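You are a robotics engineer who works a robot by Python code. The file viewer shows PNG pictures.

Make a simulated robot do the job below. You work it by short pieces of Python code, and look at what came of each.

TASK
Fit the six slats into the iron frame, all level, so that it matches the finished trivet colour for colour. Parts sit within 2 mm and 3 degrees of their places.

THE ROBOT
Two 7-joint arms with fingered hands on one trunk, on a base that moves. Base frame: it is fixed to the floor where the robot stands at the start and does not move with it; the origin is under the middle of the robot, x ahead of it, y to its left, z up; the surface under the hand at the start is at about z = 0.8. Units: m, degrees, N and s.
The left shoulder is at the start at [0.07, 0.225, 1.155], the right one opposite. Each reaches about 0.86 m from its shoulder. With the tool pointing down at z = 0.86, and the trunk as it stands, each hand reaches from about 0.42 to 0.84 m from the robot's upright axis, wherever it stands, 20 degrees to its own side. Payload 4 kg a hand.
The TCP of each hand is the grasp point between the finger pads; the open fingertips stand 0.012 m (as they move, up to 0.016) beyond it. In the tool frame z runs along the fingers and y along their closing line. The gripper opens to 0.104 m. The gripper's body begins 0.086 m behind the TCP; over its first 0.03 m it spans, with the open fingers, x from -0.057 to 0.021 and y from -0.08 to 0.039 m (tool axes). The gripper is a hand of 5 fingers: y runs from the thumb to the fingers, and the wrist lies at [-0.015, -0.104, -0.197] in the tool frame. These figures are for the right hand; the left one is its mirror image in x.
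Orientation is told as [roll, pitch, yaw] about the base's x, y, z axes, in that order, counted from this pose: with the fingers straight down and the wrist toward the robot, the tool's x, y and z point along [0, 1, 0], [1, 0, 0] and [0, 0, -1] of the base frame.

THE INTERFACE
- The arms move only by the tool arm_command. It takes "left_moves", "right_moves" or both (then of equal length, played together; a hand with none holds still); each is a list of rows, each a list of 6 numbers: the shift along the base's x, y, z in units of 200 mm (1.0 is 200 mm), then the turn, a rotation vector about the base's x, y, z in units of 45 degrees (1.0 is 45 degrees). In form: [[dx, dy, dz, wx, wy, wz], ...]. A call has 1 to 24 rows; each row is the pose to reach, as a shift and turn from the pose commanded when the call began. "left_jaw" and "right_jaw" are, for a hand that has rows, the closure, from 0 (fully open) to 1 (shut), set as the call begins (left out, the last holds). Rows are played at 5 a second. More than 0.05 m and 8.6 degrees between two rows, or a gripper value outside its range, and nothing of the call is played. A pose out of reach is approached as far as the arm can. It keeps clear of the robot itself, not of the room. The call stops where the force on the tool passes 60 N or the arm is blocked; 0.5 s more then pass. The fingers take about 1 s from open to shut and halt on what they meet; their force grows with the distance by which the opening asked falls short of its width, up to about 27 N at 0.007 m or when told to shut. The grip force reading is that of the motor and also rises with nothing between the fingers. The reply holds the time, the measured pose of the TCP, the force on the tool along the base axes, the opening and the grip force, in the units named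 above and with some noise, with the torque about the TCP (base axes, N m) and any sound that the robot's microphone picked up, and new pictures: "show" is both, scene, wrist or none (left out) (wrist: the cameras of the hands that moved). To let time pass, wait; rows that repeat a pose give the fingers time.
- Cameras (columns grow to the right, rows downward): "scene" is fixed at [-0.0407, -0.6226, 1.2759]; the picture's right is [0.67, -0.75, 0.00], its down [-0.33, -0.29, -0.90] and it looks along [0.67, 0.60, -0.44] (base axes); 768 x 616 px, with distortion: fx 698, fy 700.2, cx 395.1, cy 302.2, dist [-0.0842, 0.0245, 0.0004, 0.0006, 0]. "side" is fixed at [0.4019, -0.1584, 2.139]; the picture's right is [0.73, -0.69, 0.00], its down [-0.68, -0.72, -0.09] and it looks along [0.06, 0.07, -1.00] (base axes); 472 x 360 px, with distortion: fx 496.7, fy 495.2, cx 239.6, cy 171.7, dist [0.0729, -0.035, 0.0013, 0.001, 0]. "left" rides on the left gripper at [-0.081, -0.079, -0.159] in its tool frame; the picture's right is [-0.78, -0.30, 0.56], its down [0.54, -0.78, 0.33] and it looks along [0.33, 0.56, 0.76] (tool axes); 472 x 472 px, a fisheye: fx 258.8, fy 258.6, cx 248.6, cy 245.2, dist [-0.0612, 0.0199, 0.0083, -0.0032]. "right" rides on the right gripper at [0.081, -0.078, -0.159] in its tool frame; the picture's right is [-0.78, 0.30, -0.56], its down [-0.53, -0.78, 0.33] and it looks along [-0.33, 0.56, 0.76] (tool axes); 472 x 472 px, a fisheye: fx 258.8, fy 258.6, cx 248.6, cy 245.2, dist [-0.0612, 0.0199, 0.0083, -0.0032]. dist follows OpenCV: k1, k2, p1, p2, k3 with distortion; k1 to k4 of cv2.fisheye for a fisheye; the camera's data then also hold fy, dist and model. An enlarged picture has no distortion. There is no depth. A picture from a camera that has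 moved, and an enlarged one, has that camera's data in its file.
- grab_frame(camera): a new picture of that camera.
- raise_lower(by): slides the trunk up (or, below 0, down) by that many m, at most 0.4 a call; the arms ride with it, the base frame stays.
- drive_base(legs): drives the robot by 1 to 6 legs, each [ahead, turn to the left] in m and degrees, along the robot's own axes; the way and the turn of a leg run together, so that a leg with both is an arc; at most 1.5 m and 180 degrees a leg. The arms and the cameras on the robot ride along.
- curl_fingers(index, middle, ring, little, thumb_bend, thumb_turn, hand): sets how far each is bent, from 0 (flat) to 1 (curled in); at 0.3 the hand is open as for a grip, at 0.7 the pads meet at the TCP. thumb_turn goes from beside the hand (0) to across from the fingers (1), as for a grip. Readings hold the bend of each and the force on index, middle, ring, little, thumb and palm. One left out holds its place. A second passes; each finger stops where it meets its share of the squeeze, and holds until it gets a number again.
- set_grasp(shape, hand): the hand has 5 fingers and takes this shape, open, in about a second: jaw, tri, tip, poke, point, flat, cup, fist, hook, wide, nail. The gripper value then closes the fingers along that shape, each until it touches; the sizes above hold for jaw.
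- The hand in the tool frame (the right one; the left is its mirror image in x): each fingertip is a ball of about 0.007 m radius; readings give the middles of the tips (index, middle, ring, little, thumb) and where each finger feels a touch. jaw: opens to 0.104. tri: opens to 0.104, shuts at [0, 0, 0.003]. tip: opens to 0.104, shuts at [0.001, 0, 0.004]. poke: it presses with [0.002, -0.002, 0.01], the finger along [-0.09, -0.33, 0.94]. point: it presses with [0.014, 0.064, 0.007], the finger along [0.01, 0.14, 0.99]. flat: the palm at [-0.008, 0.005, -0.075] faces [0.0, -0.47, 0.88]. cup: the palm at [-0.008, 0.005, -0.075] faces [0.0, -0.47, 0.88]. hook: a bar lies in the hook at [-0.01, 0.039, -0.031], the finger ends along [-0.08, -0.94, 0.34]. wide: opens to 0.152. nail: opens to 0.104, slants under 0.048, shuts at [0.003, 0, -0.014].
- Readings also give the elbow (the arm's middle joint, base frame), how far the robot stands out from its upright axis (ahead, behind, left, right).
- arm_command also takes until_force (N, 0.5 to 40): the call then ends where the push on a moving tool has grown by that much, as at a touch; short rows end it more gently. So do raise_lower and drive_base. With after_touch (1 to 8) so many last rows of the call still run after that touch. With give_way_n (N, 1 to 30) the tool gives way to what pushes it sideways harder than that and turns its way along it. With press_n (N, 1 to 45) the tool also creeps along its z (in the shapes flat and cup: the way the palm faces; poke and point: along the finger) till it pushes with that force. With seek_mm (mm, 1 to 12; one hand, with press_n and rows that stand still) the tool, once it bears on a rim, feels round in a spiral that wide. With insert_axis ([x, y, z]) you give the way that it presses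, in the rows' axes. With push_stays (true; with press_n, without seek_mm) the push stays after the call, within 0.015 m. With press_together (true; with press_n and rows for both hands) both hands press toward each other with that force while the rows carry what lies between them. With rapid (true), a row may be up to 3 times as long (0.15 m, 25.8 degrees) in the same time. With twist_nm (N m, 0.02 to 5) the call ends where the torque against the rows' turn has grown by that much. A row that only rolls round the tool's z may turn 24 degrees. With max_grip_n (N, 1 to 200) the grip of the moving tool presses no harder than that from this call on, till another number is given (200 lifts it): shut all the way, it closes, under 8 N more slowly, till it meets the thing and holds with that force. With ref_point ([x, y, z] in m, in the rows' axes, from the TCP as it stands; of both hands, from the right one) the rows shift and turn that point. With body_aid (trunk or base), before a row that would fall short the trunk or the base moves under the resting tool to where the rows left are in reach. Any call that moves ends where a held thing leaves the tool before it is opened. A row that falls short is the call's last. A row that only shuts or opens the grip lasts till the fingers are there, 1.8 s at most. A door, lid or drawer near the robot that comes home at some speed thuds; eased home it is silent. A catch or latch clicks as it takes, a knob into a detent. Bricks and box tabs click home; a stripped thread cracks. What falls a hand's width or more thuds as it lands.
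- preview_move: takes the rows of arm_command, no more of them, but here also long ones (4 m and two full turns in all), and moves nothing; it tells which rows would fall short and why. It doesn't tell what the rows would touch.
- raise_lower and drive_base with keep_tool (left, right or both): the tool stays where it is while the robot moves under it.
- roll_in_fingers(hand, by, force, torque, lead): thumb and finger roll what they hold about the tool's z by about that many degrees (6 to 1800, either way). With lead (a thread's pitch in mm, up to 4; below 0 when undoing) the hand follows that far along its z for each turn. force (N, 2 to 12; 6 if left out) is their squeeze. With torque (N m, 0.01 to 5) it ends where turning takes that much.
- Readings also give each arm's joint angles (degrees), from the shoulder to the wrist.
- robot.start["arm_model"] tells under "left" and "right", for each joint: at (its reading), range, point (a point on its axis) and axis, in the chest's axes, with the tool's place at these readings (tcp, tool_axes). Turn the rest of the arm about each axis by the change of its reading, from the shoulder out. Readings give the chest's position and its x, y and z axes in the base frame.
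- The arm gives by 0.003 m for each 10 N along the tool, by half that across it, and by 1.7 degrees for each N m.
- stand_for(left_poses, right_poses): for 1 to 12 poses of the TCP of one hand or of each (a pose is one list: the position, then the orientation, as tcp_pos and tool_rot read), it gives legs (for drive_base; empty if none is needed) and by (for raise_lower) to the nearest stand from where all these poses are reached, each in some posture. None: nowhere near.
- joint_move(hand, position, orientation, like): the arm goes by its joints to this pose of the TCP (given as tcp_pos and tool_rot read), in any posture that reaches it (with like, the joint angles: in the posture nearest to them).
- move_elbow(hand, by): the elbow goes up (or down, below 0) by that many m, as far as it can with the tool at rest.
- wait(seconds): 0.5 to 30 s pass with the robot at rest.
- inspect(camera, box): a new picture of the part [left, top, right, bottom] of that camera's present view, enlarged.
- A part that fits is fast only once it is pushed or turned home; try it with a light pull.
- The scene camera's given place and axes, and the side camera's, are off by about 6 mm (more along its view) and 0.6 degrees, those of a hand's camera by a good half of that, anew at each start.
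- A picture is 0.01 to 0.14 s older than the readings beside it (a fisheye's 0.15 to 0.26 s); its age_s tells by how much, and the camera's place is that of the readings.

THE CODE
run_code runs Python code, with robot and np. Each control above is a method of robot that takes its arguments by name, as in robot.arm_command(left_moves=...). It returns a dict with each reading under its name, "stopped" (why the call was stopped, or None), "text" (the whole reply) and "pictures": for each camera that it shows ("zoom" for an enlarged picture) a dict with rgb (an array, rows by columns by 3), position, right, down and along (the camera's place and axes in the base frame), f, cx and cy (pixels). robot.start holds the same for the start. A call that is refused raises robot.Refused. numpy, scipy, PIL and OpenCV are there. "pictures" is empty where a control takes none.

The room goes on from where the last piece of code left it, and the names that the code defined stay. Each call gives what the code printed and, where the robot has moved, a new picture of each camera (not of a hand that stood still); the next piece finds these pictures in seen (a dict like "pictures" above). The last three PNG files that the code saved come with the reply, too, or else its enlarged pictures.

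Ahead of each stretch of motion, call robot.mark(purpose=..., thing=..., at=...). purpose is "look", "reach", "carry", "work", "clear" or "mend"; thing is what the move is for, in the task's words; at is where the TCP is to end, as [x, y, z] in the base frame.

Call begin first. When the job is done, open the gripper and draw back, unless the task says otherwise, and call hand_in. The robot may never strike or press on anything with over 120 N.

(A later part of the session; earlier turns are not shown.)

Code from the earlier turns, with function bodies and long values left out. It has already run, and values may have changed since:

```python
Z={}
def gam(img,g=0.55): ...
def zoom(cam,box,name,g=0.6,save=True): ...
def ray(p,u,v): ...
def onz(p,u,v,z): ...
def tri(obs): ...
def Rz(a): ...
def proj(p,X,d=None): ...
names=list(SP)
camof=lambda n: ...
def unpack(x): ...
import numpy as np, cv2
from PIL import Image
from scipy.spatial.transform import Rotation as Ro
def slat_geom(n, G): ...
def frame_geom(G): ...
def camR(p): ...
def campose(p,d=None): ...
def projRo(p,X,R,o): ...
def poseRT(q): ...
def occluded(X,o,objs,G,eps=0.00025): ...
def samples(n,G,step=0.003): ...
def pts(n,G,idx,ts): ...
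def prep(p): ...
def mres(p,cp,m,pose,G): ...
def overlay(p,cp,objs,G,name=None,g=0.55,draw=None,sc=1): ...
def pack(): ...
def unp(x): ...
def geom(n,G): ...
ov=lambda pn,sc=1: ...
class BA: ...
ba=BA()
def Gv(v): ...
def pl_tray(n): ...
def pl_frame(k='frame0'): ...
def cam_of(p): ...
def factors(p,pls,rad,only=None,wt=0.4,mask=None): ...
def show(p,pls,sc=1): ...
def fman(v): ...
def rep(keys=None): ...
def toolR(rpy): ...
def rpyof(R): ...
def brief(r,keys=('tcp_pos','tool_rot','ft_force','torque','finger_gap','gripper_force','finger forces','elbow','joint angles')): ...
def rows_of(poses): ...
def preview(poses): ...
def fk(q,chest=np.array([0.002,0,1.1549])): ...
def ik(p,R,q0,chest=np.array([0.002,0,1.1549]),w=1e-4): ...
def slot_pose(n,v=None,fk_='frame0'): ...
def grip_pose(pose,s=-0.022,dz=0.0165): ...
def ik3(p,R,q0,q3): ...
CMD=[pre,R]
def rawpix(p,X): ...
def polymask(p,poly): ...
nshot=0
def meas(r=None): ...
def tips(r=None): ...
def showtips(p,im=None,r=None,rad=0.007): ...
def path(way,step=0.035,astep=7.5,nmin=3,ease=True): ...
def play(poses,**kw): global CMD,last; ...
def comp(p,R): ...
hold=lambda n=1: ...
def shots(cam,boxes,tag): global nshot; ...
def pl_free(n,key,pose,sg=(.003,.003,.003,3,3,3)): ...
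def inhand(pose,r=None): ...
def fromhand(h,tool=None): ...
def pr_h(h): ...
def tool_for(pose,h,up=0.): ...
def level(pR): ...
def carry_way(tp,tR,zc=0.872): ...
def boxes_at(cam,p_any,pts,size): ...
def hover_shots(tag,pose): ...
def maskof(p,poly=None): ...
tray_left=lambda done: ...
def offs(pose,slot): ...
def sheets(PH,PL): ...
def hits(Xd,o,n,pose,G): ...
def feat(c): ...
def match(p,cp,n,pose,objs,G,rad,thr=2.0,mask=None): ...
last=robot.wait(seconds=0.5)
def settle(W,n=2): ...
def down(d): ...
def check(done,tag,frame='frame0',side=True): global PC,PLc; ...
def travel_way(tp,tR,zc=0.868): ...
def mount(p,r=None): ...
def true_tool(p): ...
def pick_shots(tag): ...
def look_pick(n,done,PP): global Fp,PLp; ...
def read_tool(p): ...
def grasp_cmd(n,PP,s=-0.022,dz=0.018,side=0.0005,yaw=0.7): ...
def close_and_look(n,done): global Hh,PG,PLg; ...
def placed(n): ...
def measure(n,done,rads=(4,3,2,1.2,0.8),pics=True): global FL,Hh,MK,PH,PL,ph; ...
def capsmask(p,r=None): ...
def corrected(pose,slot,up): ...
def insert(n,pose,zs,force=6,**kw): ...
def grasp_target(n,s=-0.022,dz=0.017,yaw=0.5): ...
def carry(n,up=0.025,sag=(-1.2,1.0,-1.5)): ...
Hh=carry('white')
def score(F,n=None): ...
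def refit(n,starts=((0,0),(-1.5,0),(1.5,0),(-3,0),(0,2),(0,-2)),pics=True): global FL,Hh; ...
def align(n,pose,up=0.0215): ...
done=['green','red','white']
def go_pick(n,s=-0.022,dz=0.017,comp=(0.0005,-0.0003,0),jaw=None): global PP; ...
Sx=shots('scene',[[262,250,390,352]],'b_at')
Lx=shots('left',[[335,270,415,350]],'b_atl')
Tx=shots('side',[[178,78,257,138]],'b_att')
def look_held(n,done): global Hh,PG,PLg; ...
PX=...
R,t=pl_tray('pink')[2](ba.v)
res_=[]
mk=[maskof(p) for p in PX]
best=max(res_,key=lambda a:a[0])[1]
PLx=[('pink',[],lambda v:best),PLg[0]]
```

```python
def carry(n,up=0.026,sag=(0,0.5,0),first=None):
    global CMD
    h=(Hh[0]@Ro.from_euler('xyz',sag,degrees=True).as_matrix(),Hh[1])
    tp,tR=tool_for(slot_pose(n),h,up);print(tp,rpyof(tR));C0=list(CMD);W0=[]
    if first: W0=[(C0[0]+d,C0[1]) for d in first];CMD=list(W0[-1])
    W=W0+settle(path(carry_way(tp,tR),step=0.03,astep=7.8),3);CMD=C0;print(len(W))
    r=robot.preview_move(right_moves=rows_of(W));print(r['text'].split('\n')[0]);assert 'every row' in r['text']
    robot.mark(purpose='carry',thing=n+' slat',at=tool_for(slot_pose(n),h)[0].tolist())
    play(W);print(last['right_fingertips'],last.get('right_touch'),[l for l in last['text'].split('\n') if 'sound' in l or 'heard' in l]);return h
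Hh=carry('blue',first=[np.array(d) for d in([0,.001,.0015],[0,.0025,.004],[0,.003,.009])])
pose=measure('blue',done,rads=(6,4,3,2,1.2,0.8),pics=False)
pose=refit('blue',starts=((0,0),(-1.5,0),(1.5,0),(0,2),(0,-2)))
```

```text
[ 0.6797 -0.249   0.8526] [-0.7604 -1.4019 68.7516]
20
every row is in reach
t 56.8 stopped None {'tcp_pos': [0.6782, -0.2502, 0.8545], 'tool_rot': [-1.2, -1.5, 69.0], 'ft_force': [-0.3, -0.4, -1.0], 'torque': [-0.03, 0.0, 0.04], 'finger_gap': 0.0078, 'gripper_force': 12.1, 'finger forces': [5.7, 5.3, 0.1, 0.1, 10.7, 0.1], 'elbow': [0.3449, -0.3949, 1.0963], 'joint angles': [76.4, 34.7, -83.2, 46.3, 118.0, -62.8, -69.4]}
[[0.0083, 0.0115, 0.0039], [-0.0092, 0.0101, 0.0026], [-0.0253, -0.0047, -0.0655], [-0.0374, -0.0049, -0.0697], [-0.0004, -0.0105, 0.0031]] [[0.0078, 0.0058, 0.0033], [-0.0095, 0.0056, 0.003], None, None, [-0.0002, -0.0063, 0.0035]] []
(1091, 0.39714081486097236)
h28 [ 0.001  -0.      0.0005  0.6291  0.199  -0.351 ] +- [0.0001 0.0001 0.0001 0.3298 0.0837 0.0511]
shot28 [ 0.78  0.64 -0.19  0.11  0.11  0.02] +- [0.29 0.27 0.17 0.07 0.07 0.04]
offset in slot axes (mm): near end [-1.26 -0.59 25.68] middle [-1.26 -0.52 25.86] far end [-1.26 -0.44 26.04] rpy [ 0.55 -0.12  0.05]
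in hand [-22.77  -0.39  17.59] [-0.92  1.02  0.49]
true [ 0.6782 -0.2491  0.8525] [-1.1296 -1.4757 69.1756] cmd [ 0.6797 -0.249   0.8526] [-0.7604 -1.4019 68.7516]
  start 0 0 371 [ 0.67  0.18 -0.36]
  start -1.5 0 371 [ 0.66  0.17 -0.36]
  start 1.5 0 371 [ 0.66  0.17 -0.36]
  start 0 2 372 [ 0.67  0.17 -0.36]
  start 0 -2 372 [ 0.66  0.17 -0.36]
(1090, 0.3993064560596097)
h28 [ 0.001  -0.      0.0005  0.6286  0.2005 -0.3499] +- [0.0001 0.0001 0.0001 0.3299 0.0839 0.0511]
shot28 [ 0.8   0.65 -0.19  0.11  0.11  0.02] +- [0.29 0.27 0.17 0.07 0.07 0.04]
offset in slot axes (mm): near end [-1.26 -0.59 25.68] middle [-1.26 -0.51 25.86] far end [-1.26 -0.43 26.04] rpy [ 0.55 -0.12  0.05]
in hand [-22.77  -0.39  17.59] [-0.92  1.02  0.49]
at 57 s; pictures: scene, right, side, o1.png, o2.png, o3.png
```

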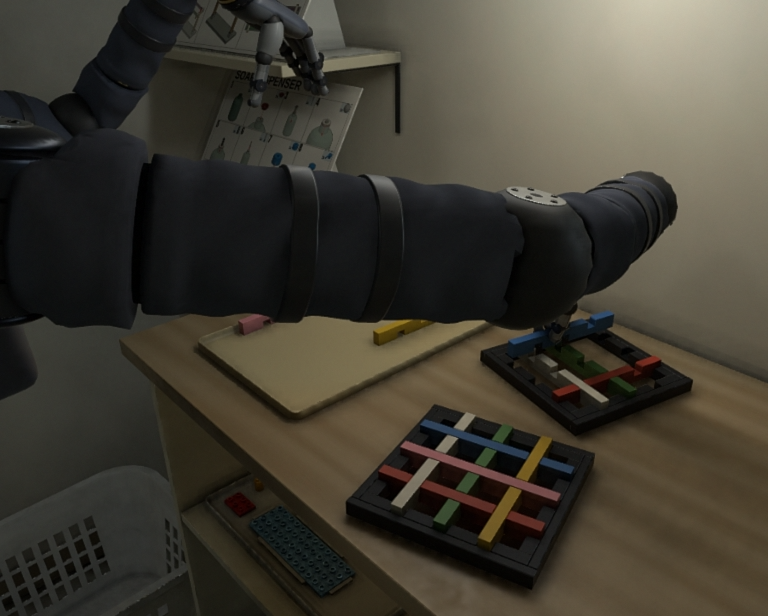

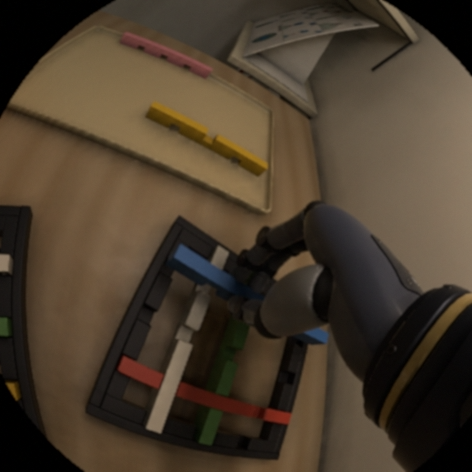

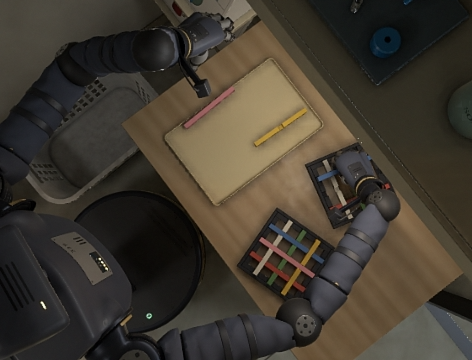

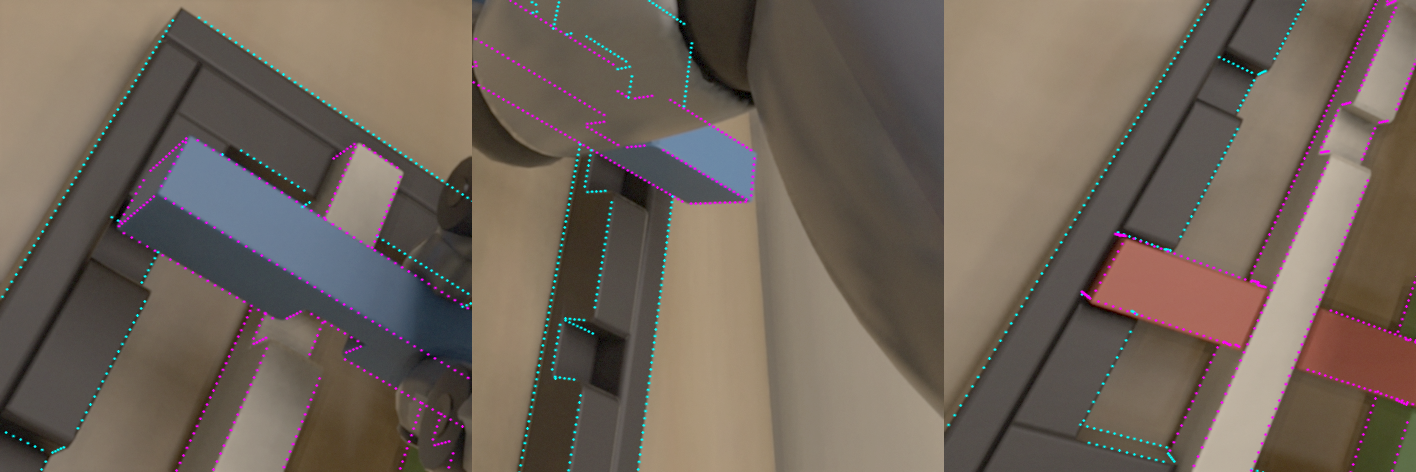

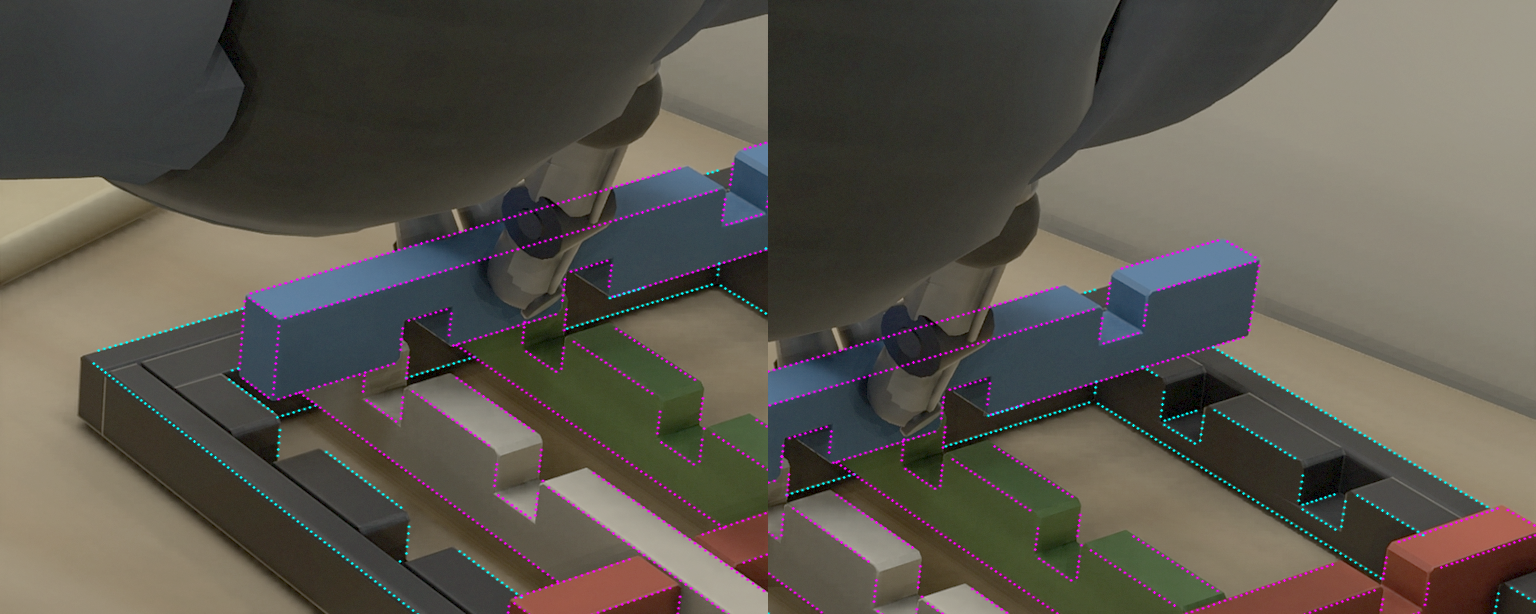

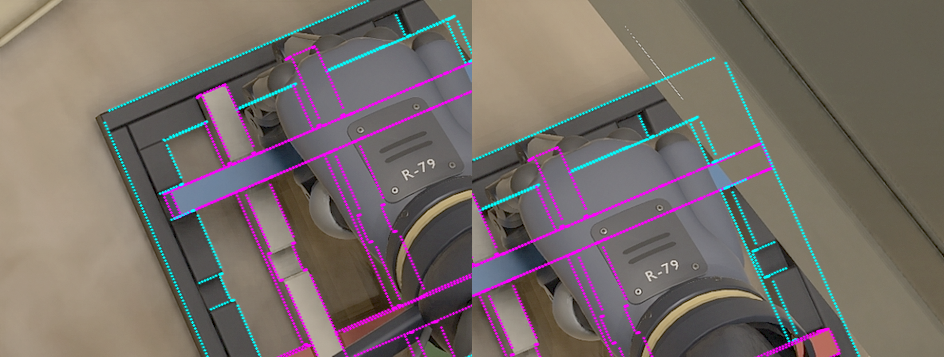

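```python
insert('blue',pose,[0.0235,0.021,0.0175,0.0135,0.0135,0.0135],force=4)
pose=measure('blue',done,rads=(3,2,1.2,0.8))
```

```text
t 58.2 stopped None {'tcp_pos': [0.6805, -0.2497, 0.8417], 'tool_rot': [-0.9, -0.9, 68.6], 'ft_force': [0.4, 0.2, 0.4], 'torque': [0.03, 0.02, -0.02], 'finger_gap': 0.0078, 'gripper_force': 12.0, 'finger forces': [5.7, 5.2, 0.1, 0.1, 10.8, 0.1], 'elbow': [0.3495, -0.3909, 1.0913], 'joint angles': [75.4, 33.5, -83.0, 44.3, 117.7, -62.4, -69.9]}
[[0.0083, 0.0115, 0.0039], [-0.0092, 0.0101, 0.0026], [-0.0253, -0.0047, -0.0655], [-0.0374, -0.0049, -0.0697], [-0.0004, -0.0105, 0.0031]] [[0.0077, 0.0065, 0.0039], [-0.0089, 0.0051, 0.0031], None, None, [-0.0005, -0.0056, 0.0033]] []
(1106, 0.4309917331232956)
h29 [0.0003 0.0006 0.0015 0.2391 0.0121 0.2139] +- [0.0001 0.0001 0.0001 0.3273 0.0757 0.0512]
shot29 [ 1.13 -0.54 -0.71  0.03  0.02 -0.09] +- [0.29 0.29 0.18 0.08 0.07 0.04]
offset in slot axes (mm): near end [-0.06  1.42 14.1 ] middle [-0.06  0.89 13.89] far end [-0.06  0.36 13.69] rpy [ 0.21  0.14 -0.36]
in hand [-22.72  -0.31  17.57] [-0.69  1.09  0.63]
true [ 0.68   -0.2479  0.8406] [-0.9373 -0.9085 68.6171] cmd [ 0.6811 -0.2488  0.8403] [-0.6471 -0.8534 68.6944]
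at 58 s; pictures: scene, right, side, o1.png, o2.png, o3.png
```

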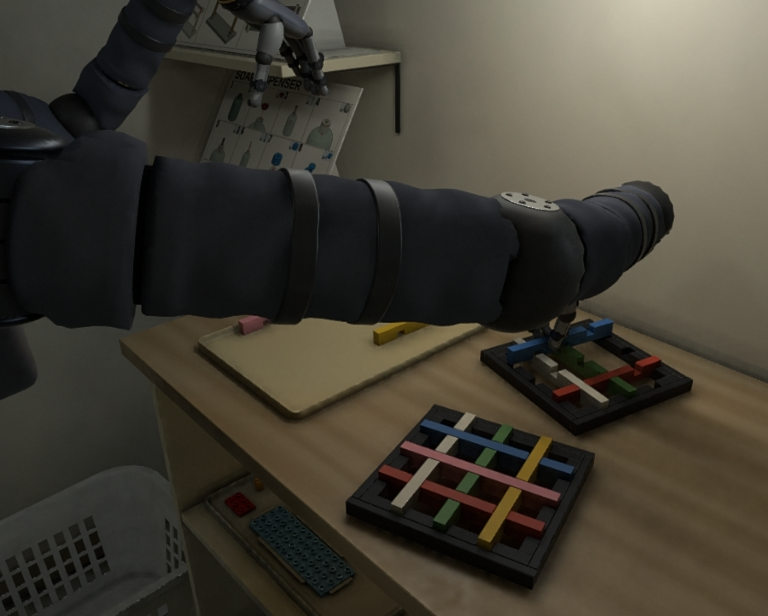

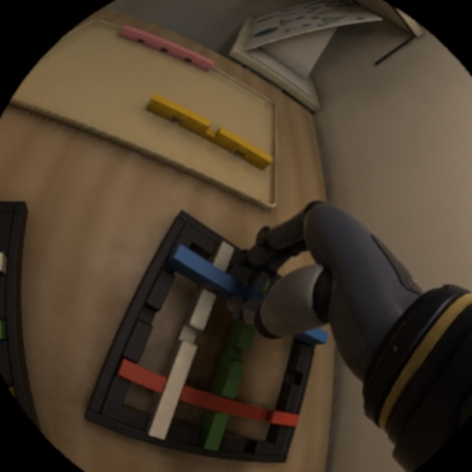

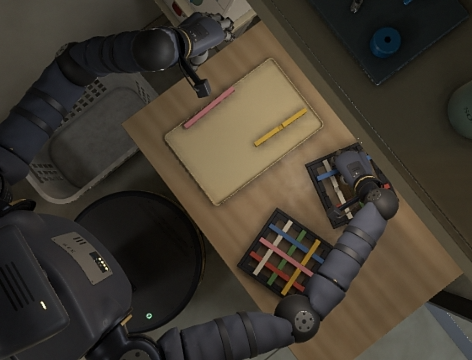

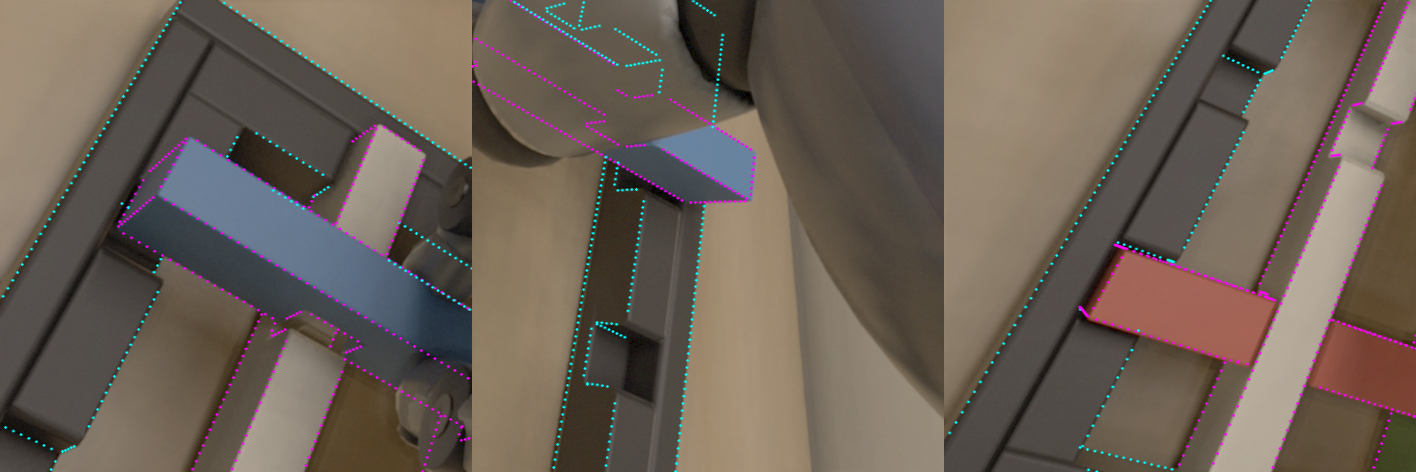

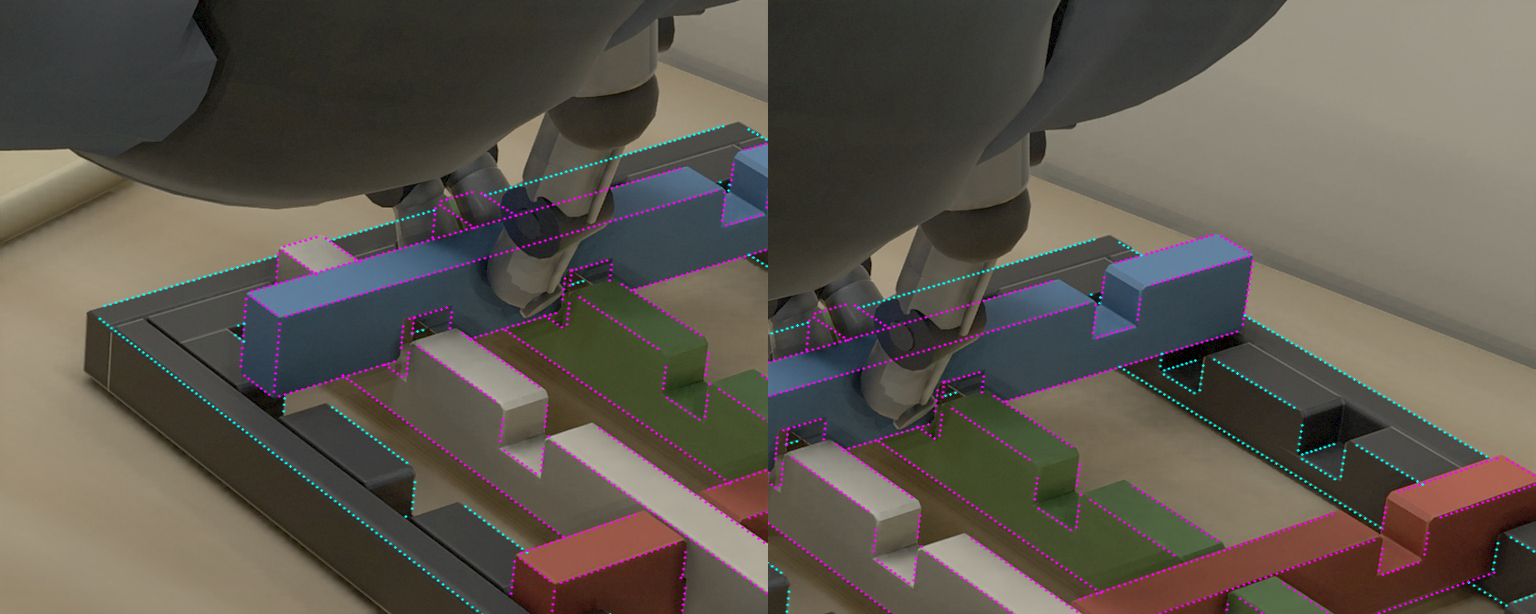

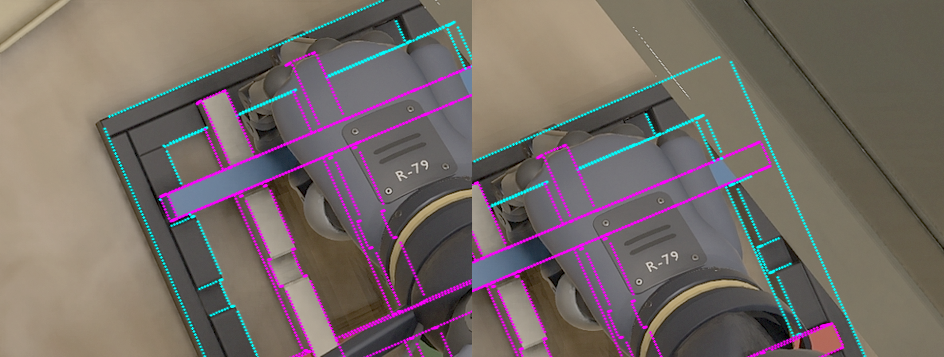

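```python
insert('blue',pose,[0.0125,0.010,0.007,0.004,0.0015,0.0004,0.0004],force=5)
pose=measure('blue',done,rads=(3,2,1.2,0.8))
```

```text
t 59.8 stopped None {'tcp_pos': [0.6799, -0.2501, 0.8281], 'tool_rot': [-1.0, -0.8, 69.1], 'ft_force': [0.1, 1.1, -0.1], 'torque': [-0.01, 0.0, -0.02], 'finger_gap': 0.0078, 'gripper_force': 12.4, 'finger forces': [6.0, 5.2, 0.0, 0.1, 10.8, 0.1], 'elbow': [0.3493, -0.3834, 1.0836], 'joint angles': [74.0, 32.4, -82.3, 42.1, 117.8, -62.5, -72.2]}
[[0.0083, 0.0115, 0.0039], [-0.0092, 0.0101, 0.0026], [-0.0253, -0.0047, -0.0655], [-0.0374, -0.0049, -0.0697], [-0.0004, -0.0105, 0.0031]] [[0.0084, 0.0059, 0.0034], [-0.0086, 0.0061, 0.0033], None, None, [-0.0001, -0.006, 0.0028]] []
(901, 0.5931118976500979)
h30 [ 0.0023  0.0007 -0.0005  0.1779  0.38    0.5914] +- [0.0001 0.0002 0.0001 0.5001 0.1177 0.0952]
shot30 [ 1.2   0.54 -0.5  -0.05  0.   -0.07] +- [0.3  0.3  0.19 0.08 0.07 0.04]
offset in slot axes (mm): near end [ 1.84 -0.03  0.52] middle [ 1.83  1.07 -0.24] far end [ 1.82  2.17 -1.  ] rpy [0.44 0.52 0.76]
in hand [-23.76   0.93  19.03] [-0.43  1.53  1.2 ]
true [ 0.6803 -0.2494  0.8278] [-0.9894 -0.89   69.165 ] cmd [ 0.6808 -0.2497  0.8268] [-0.7902 -0.6419 69.06  ]
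at 60 s; pictures: scene, right, side, o1.png, o2.png, o3.png
```

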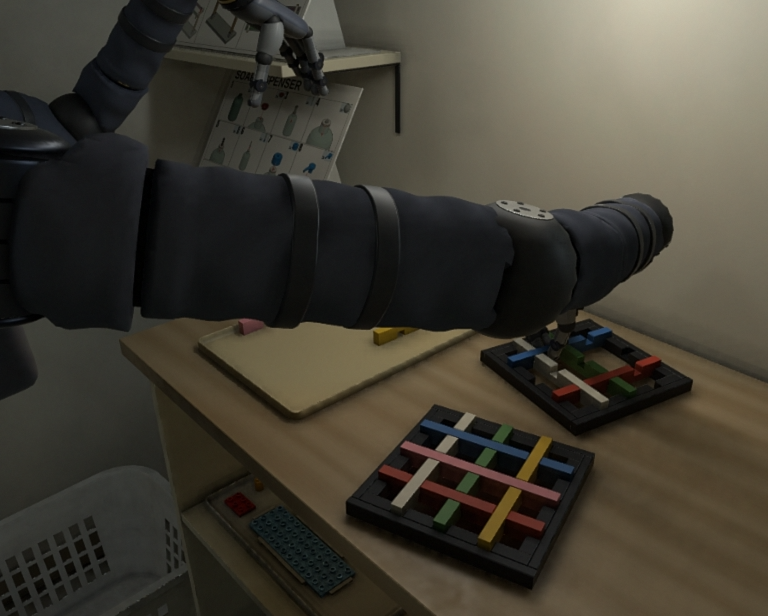

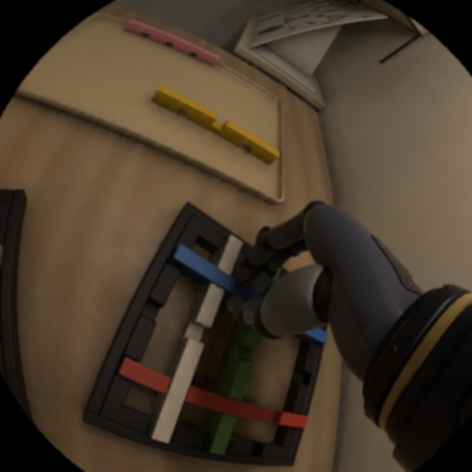

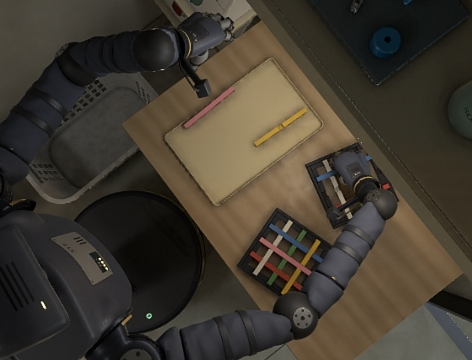

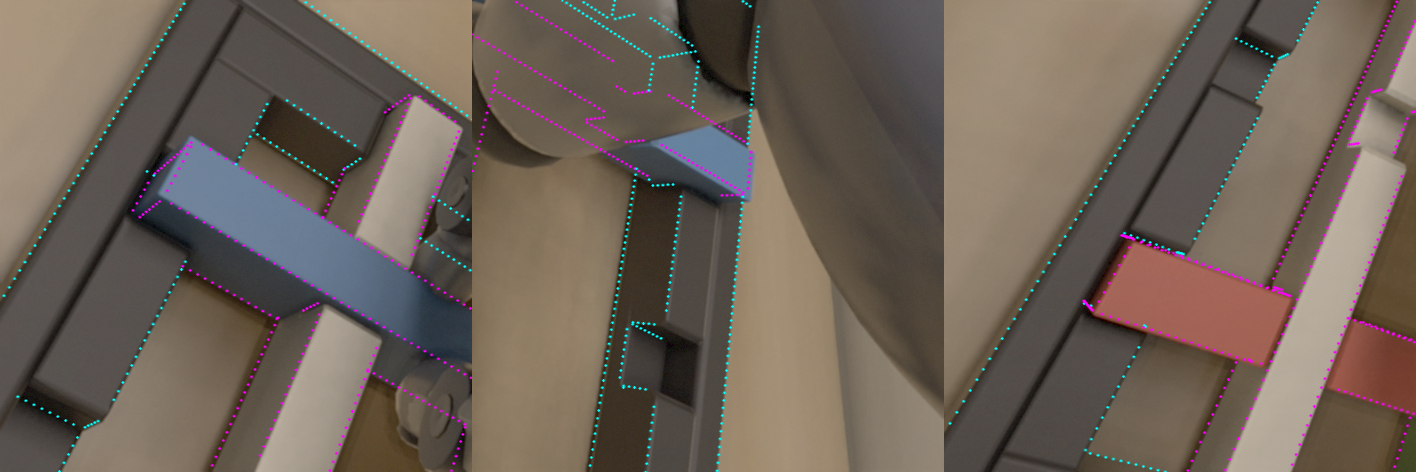

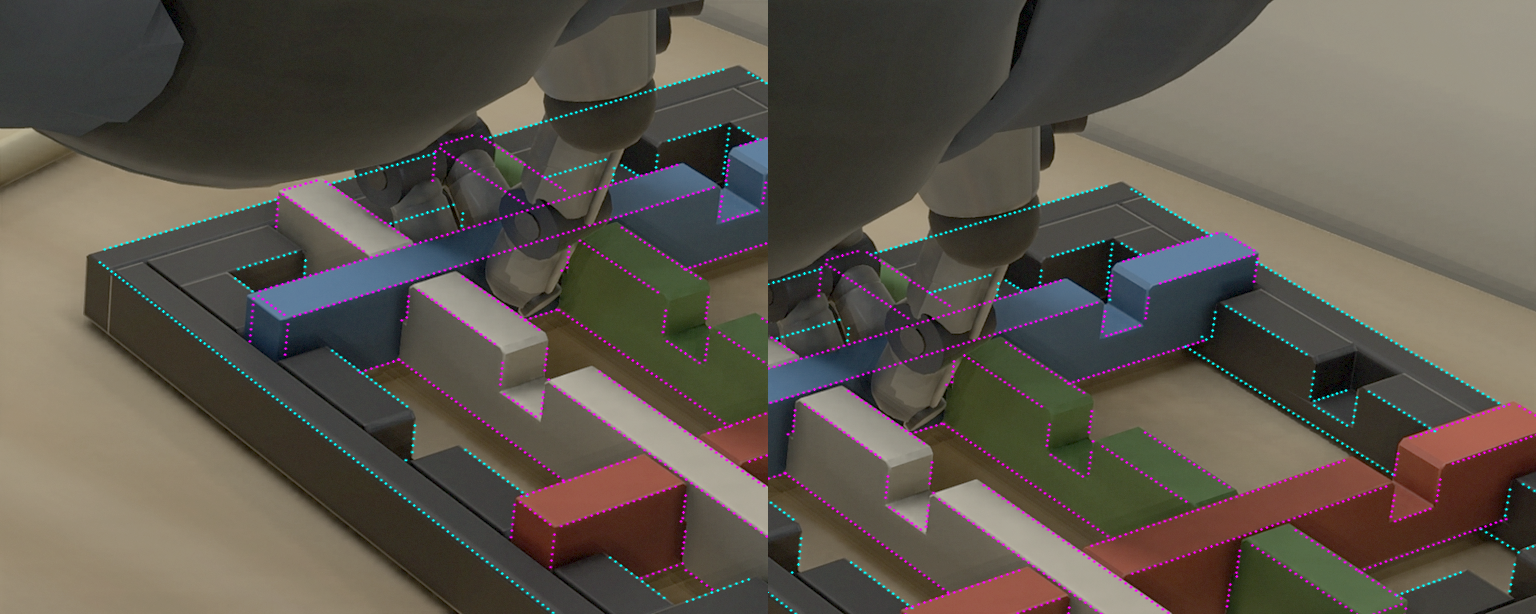

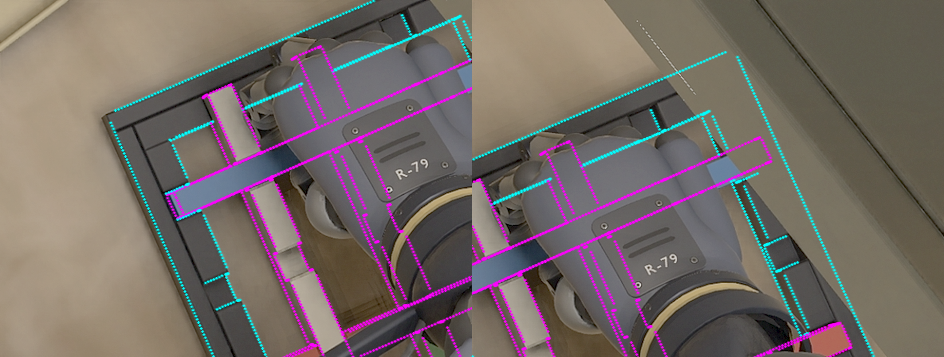

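```python
robot.mark(purpose='clear',thing='blue slat',at=(CMD[0]+[0,0,0.04]).tolist())
play(hold(1),right_jaw=0.82);print(last['right_fingertips'],last.get('right_touch'))
assert max(last['right_finger forces'])<2.0
done=['green','red','white','blue']
# pink has shifted on the tray: leave it out of the picture fits until it is measured again
tray_left=lambda done:[pl_tray(n) for n in names if n not in done and (n!='pink' or 'yellow' in done)]
go_pick('yellow',s=-0.022,comp=(0.001,-0.0003,0))
check(done,'c4')
Image.fromarray(np.hstack([show(PC[0],PLc),show(PC[2],PLc)])).save('o2.png')
```

```text
t 61.0 stopped None {'tcp_pos': [0.6801, -0.2501, 0.8281], 'tool_rot': [-1.0, -0.8, 69.1], 'ft_force': [-0.2, -0.7, 1.1], 'torque': [-0.02, 0.0, 0.02], 'finger_gap': 0.0154, 'gripper_force': 0.0, 'finger forces': [0.1, 0.0, 0.1, 0.0, 0.0, 0.0], 'elbow': [0.3493, -0.3834, 1.0836], 'joint angles': [74.0, 32.3, -82.3, 41.9, 117.8, -62.5, -72.2]}
[[0.0083, 0.0151, 0.0037], [-0.0096, 0.0144, 0.0038], [-0.0253, -0.0047, -0.0655], [-0.0374, -0.0049, -0.0697], [0.0006, -0.0158, 0.0033]] None
[ 0.6316 -0.0555  0.8237] [ 0.      0.     82.0305]
14
every row is in reach
t 64.1 stopped None {'tcp_pos': [0.6283, -0.0554, 0.8233], 'tool_rot': [-0.4, 0.0, 82.1], 'ft_force': [-0.8, -0.9, -0.2], 'torque': [0.0, 0.0, -0.03], 'finger_gap': 0.0167, 'gripper_force': 0.2, 'finger forces': [0.0, 0.1, 0.0, 0.0, 0.0, 0.0], 'elbow': [0.374, -0.3279, 1.0819], 'joint angles': [76.1, 21.8, -89.7, 58.3, 112.3, -54.9, -57.5]}
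[[0.0083, 0.0151, 0.0037], [-0.0094, 0.0161, 0.0039], [-0.0252, -0.0071, -0.0547], [-0.0361, -0.0083, -0.062], [0.0005, -0.0169, 0.003]] None
(333, 0.5413410306737642)
shot31 [ 0.93 -1.17 -2.39 -0.05  0.25 -0.05] +- [0.42 0.38 0.31 0.11 0.11 0.07]
true [ 0.6299 -0.055   0.8267] [-0.6201 -0.095  81.9904] meas [ 0.6283 -0.0554  0.8233] cmd [ 0.6316 -0.0555  0.8237] [ 0.      0.     82.0305]
in hand [-22.5   -2.26  20.28] [-0.1   0.62 -0.46]
(4512, 0.2741415645834461) frame moved [ 0.0376 -0.0151  0.     -0.0793]
green offset in slot axes (mm): near end [ 0.23 -0.04  0.46] middle [0.23 0.01 0.45] far end [0.23 0.06 0.44] rpy [0.2  0.01 0.03]
red offset in slot axes (mm): near end [-0.25 -0.37  0.41] middle [-0.25 -0.03  0.49] far end [-0.25  0.3   0.56] rpy [ 0.44 -0.05  0.23]
white offset in slot axes (mm): near end [ 0.28 -0.56  0.48] middle [ 0.28 -0.14  0.43] far end [0.28 0.28 0.37] rpy [0.39 0.04 0.29]
blue offset in slot axes (mm): near end [-0.11  0.03  0.26] middle [-0.11  0.08  0.34] far end [-0.11  0.14  0.41] rpy [ 0.62 -0.05  0.04]
at 64 s; pictures: scene, right, side, o1.png, o2.png
```

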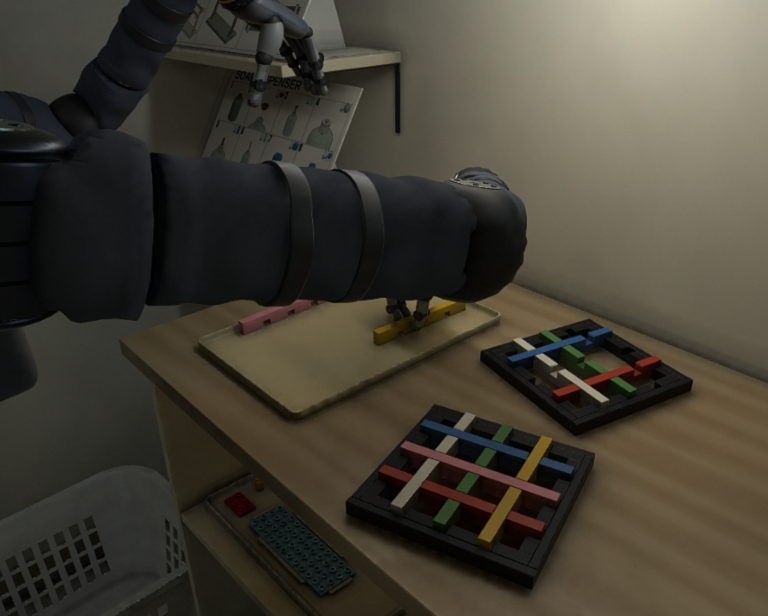

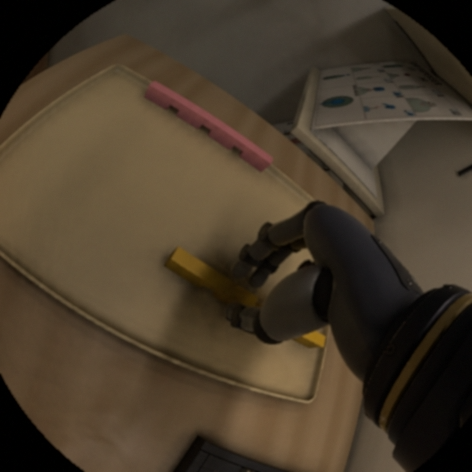

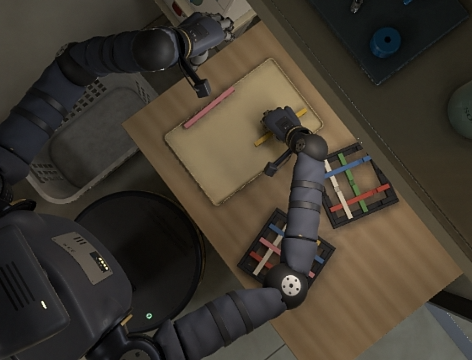

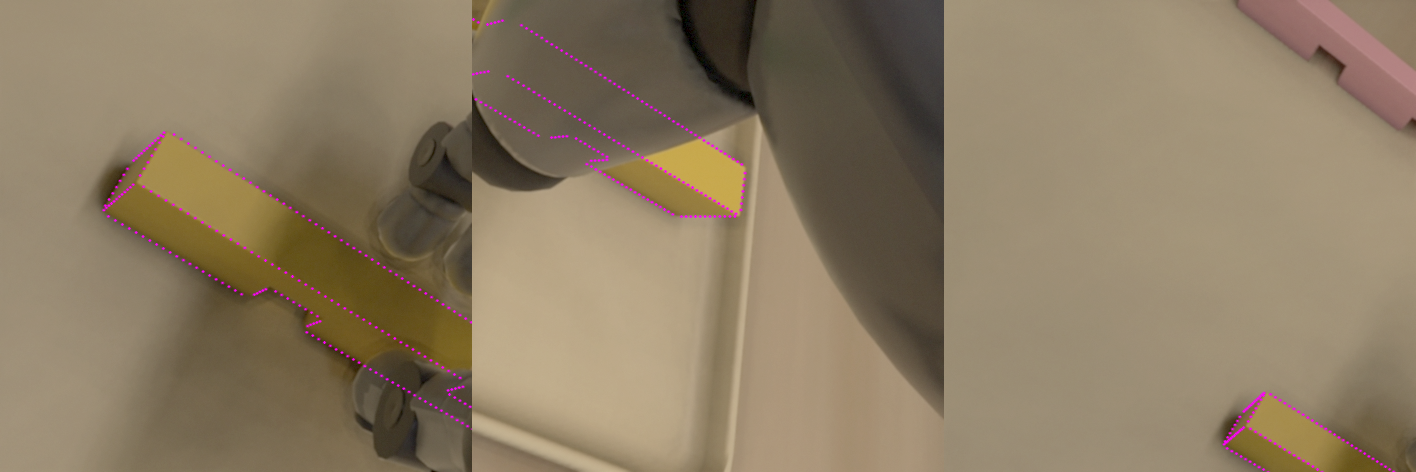

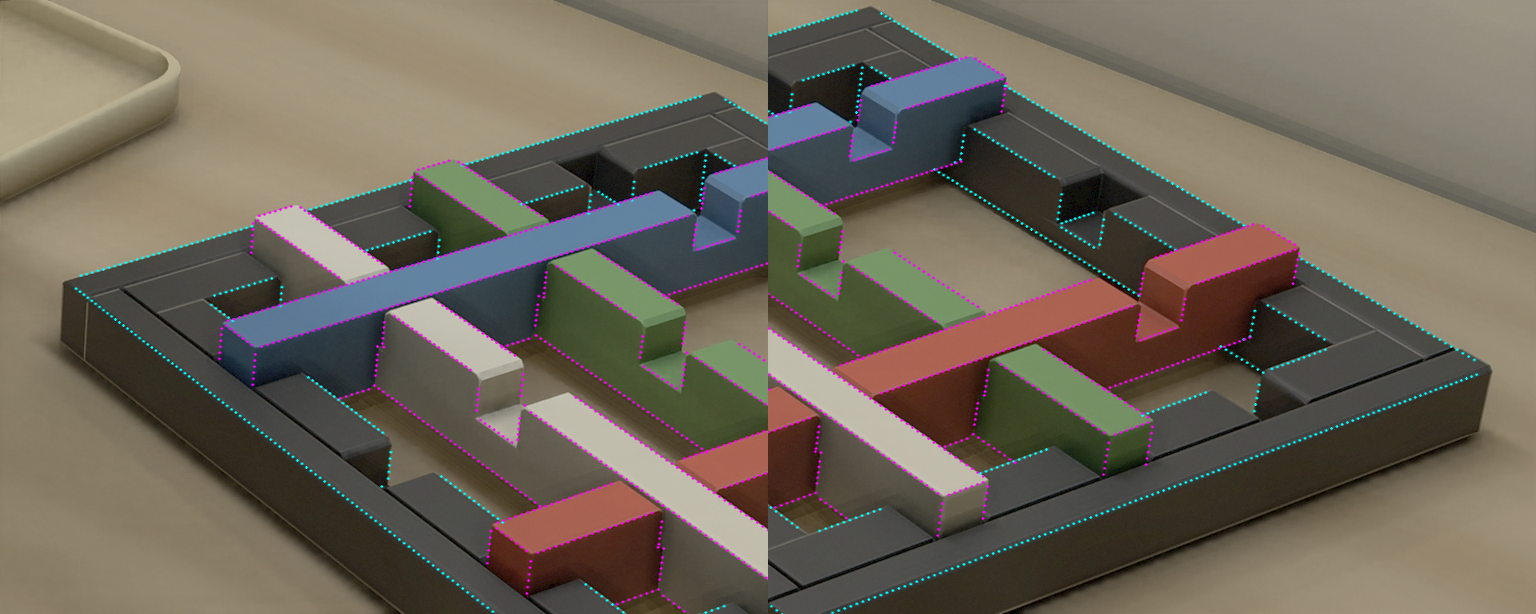

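```python
play(hold(1),right_jaw=1.0,max_grip_n=12);print(last['right_fingertips'],last.get('right_touch'))
look_held('yellow',done)
assert min(np.array(last['right_finger forces'])[[0,1,4]])>0.5 and 0.014<Hh[1][2]<0.0195 and abs(Hh[1][0]+.022)<.003
Hh=carry('yellow')
pose=measure('yellow',done,rads=(6,4,3,2,1.2,0.8),pics=False)
pose=refit('yellow',starts=((0,0),(-1.5,0),(1.5,0),(0,2),(0,-2)))
```

```text
t 65.0 stopped None {'tcp_pos': [0.6282, -0.0552, 0.8237], 'tool_rot': [-0.5, 0.0, 82.1], 'ft_force': [-0.1, 0.3, -1.1], 'torque': [-0.02, 0.0, -0.03], 'finger_gap': 0.0069, 'gripper_force': 12.1, 'finger forces': [2.9, 2.0, 0.0, 0.1, 5.0, 0.1], 'elbow': [0.374, -0.3279, 1.0819], 'joint angles': [76.1, 21.8, -89.7, 58.4, 112.3, -54.9, -57.5]}
[[0.0092, 0.012, 0.004], [-0.01, 0.0122, 0.0053], [-0.0251, -0.0071, -0.0564], [-0.0359, -0.0084, -0.0624], [-0.0002, -0.0119, 0.0032]] [[0.0092, 0.0057, 0.0042], [-0.0089, 0.0058, 0.0042], None, None, [0.0006, -0.0063, 0.0035]]
(957, 0.19330307933263813)
yellow_g32 [-0.      0.0011  0.0001  0.0804  0.0383  0.4043] +- [0.0002 0.0003 0.0002 0.3839 0.1153 0.1087]
shot32 [ 0.28  0.18 -0.09 -0.02 -0.03 -0.08] +- [0.43 0.32 0.33 0.09 0.1  0.08]
yellow_g32pink [ 0.0002  0.0041  0.      0.1873 -0.0088  2.4823] +- [0.0002 0.0002 0.0001 0.5195 0.0991 0.1095]
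in hand [-22.47  -1.25  17.58] [ 0.12  0.5  -0.22]
true [ 0.63   -0.0549  0.8242] [-0.4623  0.0447 82.1516] cmd [ 0.6316 -0.0555  0.8237] [ 0.      0.     82.0305]
[ 0.7361 -0.2927  0.8527] [ -1.       0.1272 -20.1722]
20
every row is in reach
t 69.3 stopped None {'tcp_pos': [0.7356, -0.292, 0.8526], 'tool_rot': [-1.3, 0.0, -20.1], 'ft_force': [-0.1, 0.1, -0.3], 'torque': [-0.02, 0.0, -0.04], 'finger_gap': 0.0065, 'gripper_force': 11.6, 'finger forces': [6.6, 5.7, 0.0, 0.1, 12.2, 0.0], 'elbow': [0.3641, -0.3811, 1.1526], 'joint angles': [89.9, 31.1, -112.3, 59.7, 65.7, -50.2, 64.7]}
[[0.0092, 0.012, 0.004], [-0.0086, 0.0104, 0.0044], [-0.0255, -0.0055, -0.0649], [-0.0364, -0.0048, -0.0702], [0.0, -0.011, 0.0026]] [[0.0093, 0.0066, 0.0038], [-0.0093, 0.0067, 0.0025], None, None, [-0.0004, -0.0062, 0.0039]] []
(1134, 0.409172724505794)
h33 [ 0.0013  0.0013  0.0016 -2.5233 -1.5746  1.514 ] +- [0.0001 0.0001 0.0001 0.3315 0.0647 0.0572]
shot33 [ 1.23 -0.46  0.63 -0.12 -0.09 -0.1 ] +- [0.29 0.3  0.19 0.08 0.07 0.04]
offset in slot axes (mm): near end [ 0.17 -2.41 24.34] middle [ 0.1  -0.1  26.99] far end [ 0.02  2.21 29.64] rpy [-2.44 -1.82  1.58]
in hand [-22.83  -0.53  16.15] [-2.22 -0.53  1.29]
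true [ 0.7354 -0.2921  0.8521] [ -1.2952   0.1843 -20.1013] cmd [ 0.7361 -0.2927  0.8527] [ -1.       0.1272 -20.1722]
  start 0 0 459 [-2.61 -1.59  1.5 ]
  start -1.5 0 460 [-2.61 -1.59  1.5 ]
  start 1.5 0 459 [-2.61 -1.59  1.5 ]
  start 0 2 459 [-2.6  -1.59  1.5 ]
  start 0 -2 459 [-2.6  -1.59  1.5 ]
(1142, 0.4325331582533256)
h33 [ 0.0013  0.0013  0.0016 -2.5297 -1.5837  1.4987] +- [0.0001 0.0001 0.0001 0.3396 0.0651 0.0573]
shot33 [ 1.4  -0.44  0.52 -0.13 -0.12 -0.07] +- [0.29 0.3  0.18 0.07 0.07 0.04]
offset in slot axes (mm): near end [ 0.21 -2.43 24.35] middle [ 0.13 -0.14 27.02] far end [ 0.06  2.14 29.68] rpy [-2.44 -1.83  1.57]
in hand [-22.86  -0.47  16.2 ] [-2.21 -0.58  1.29]
at 69 s; pictures: scene, right, side, o1.png, o2.png, o3.png
```

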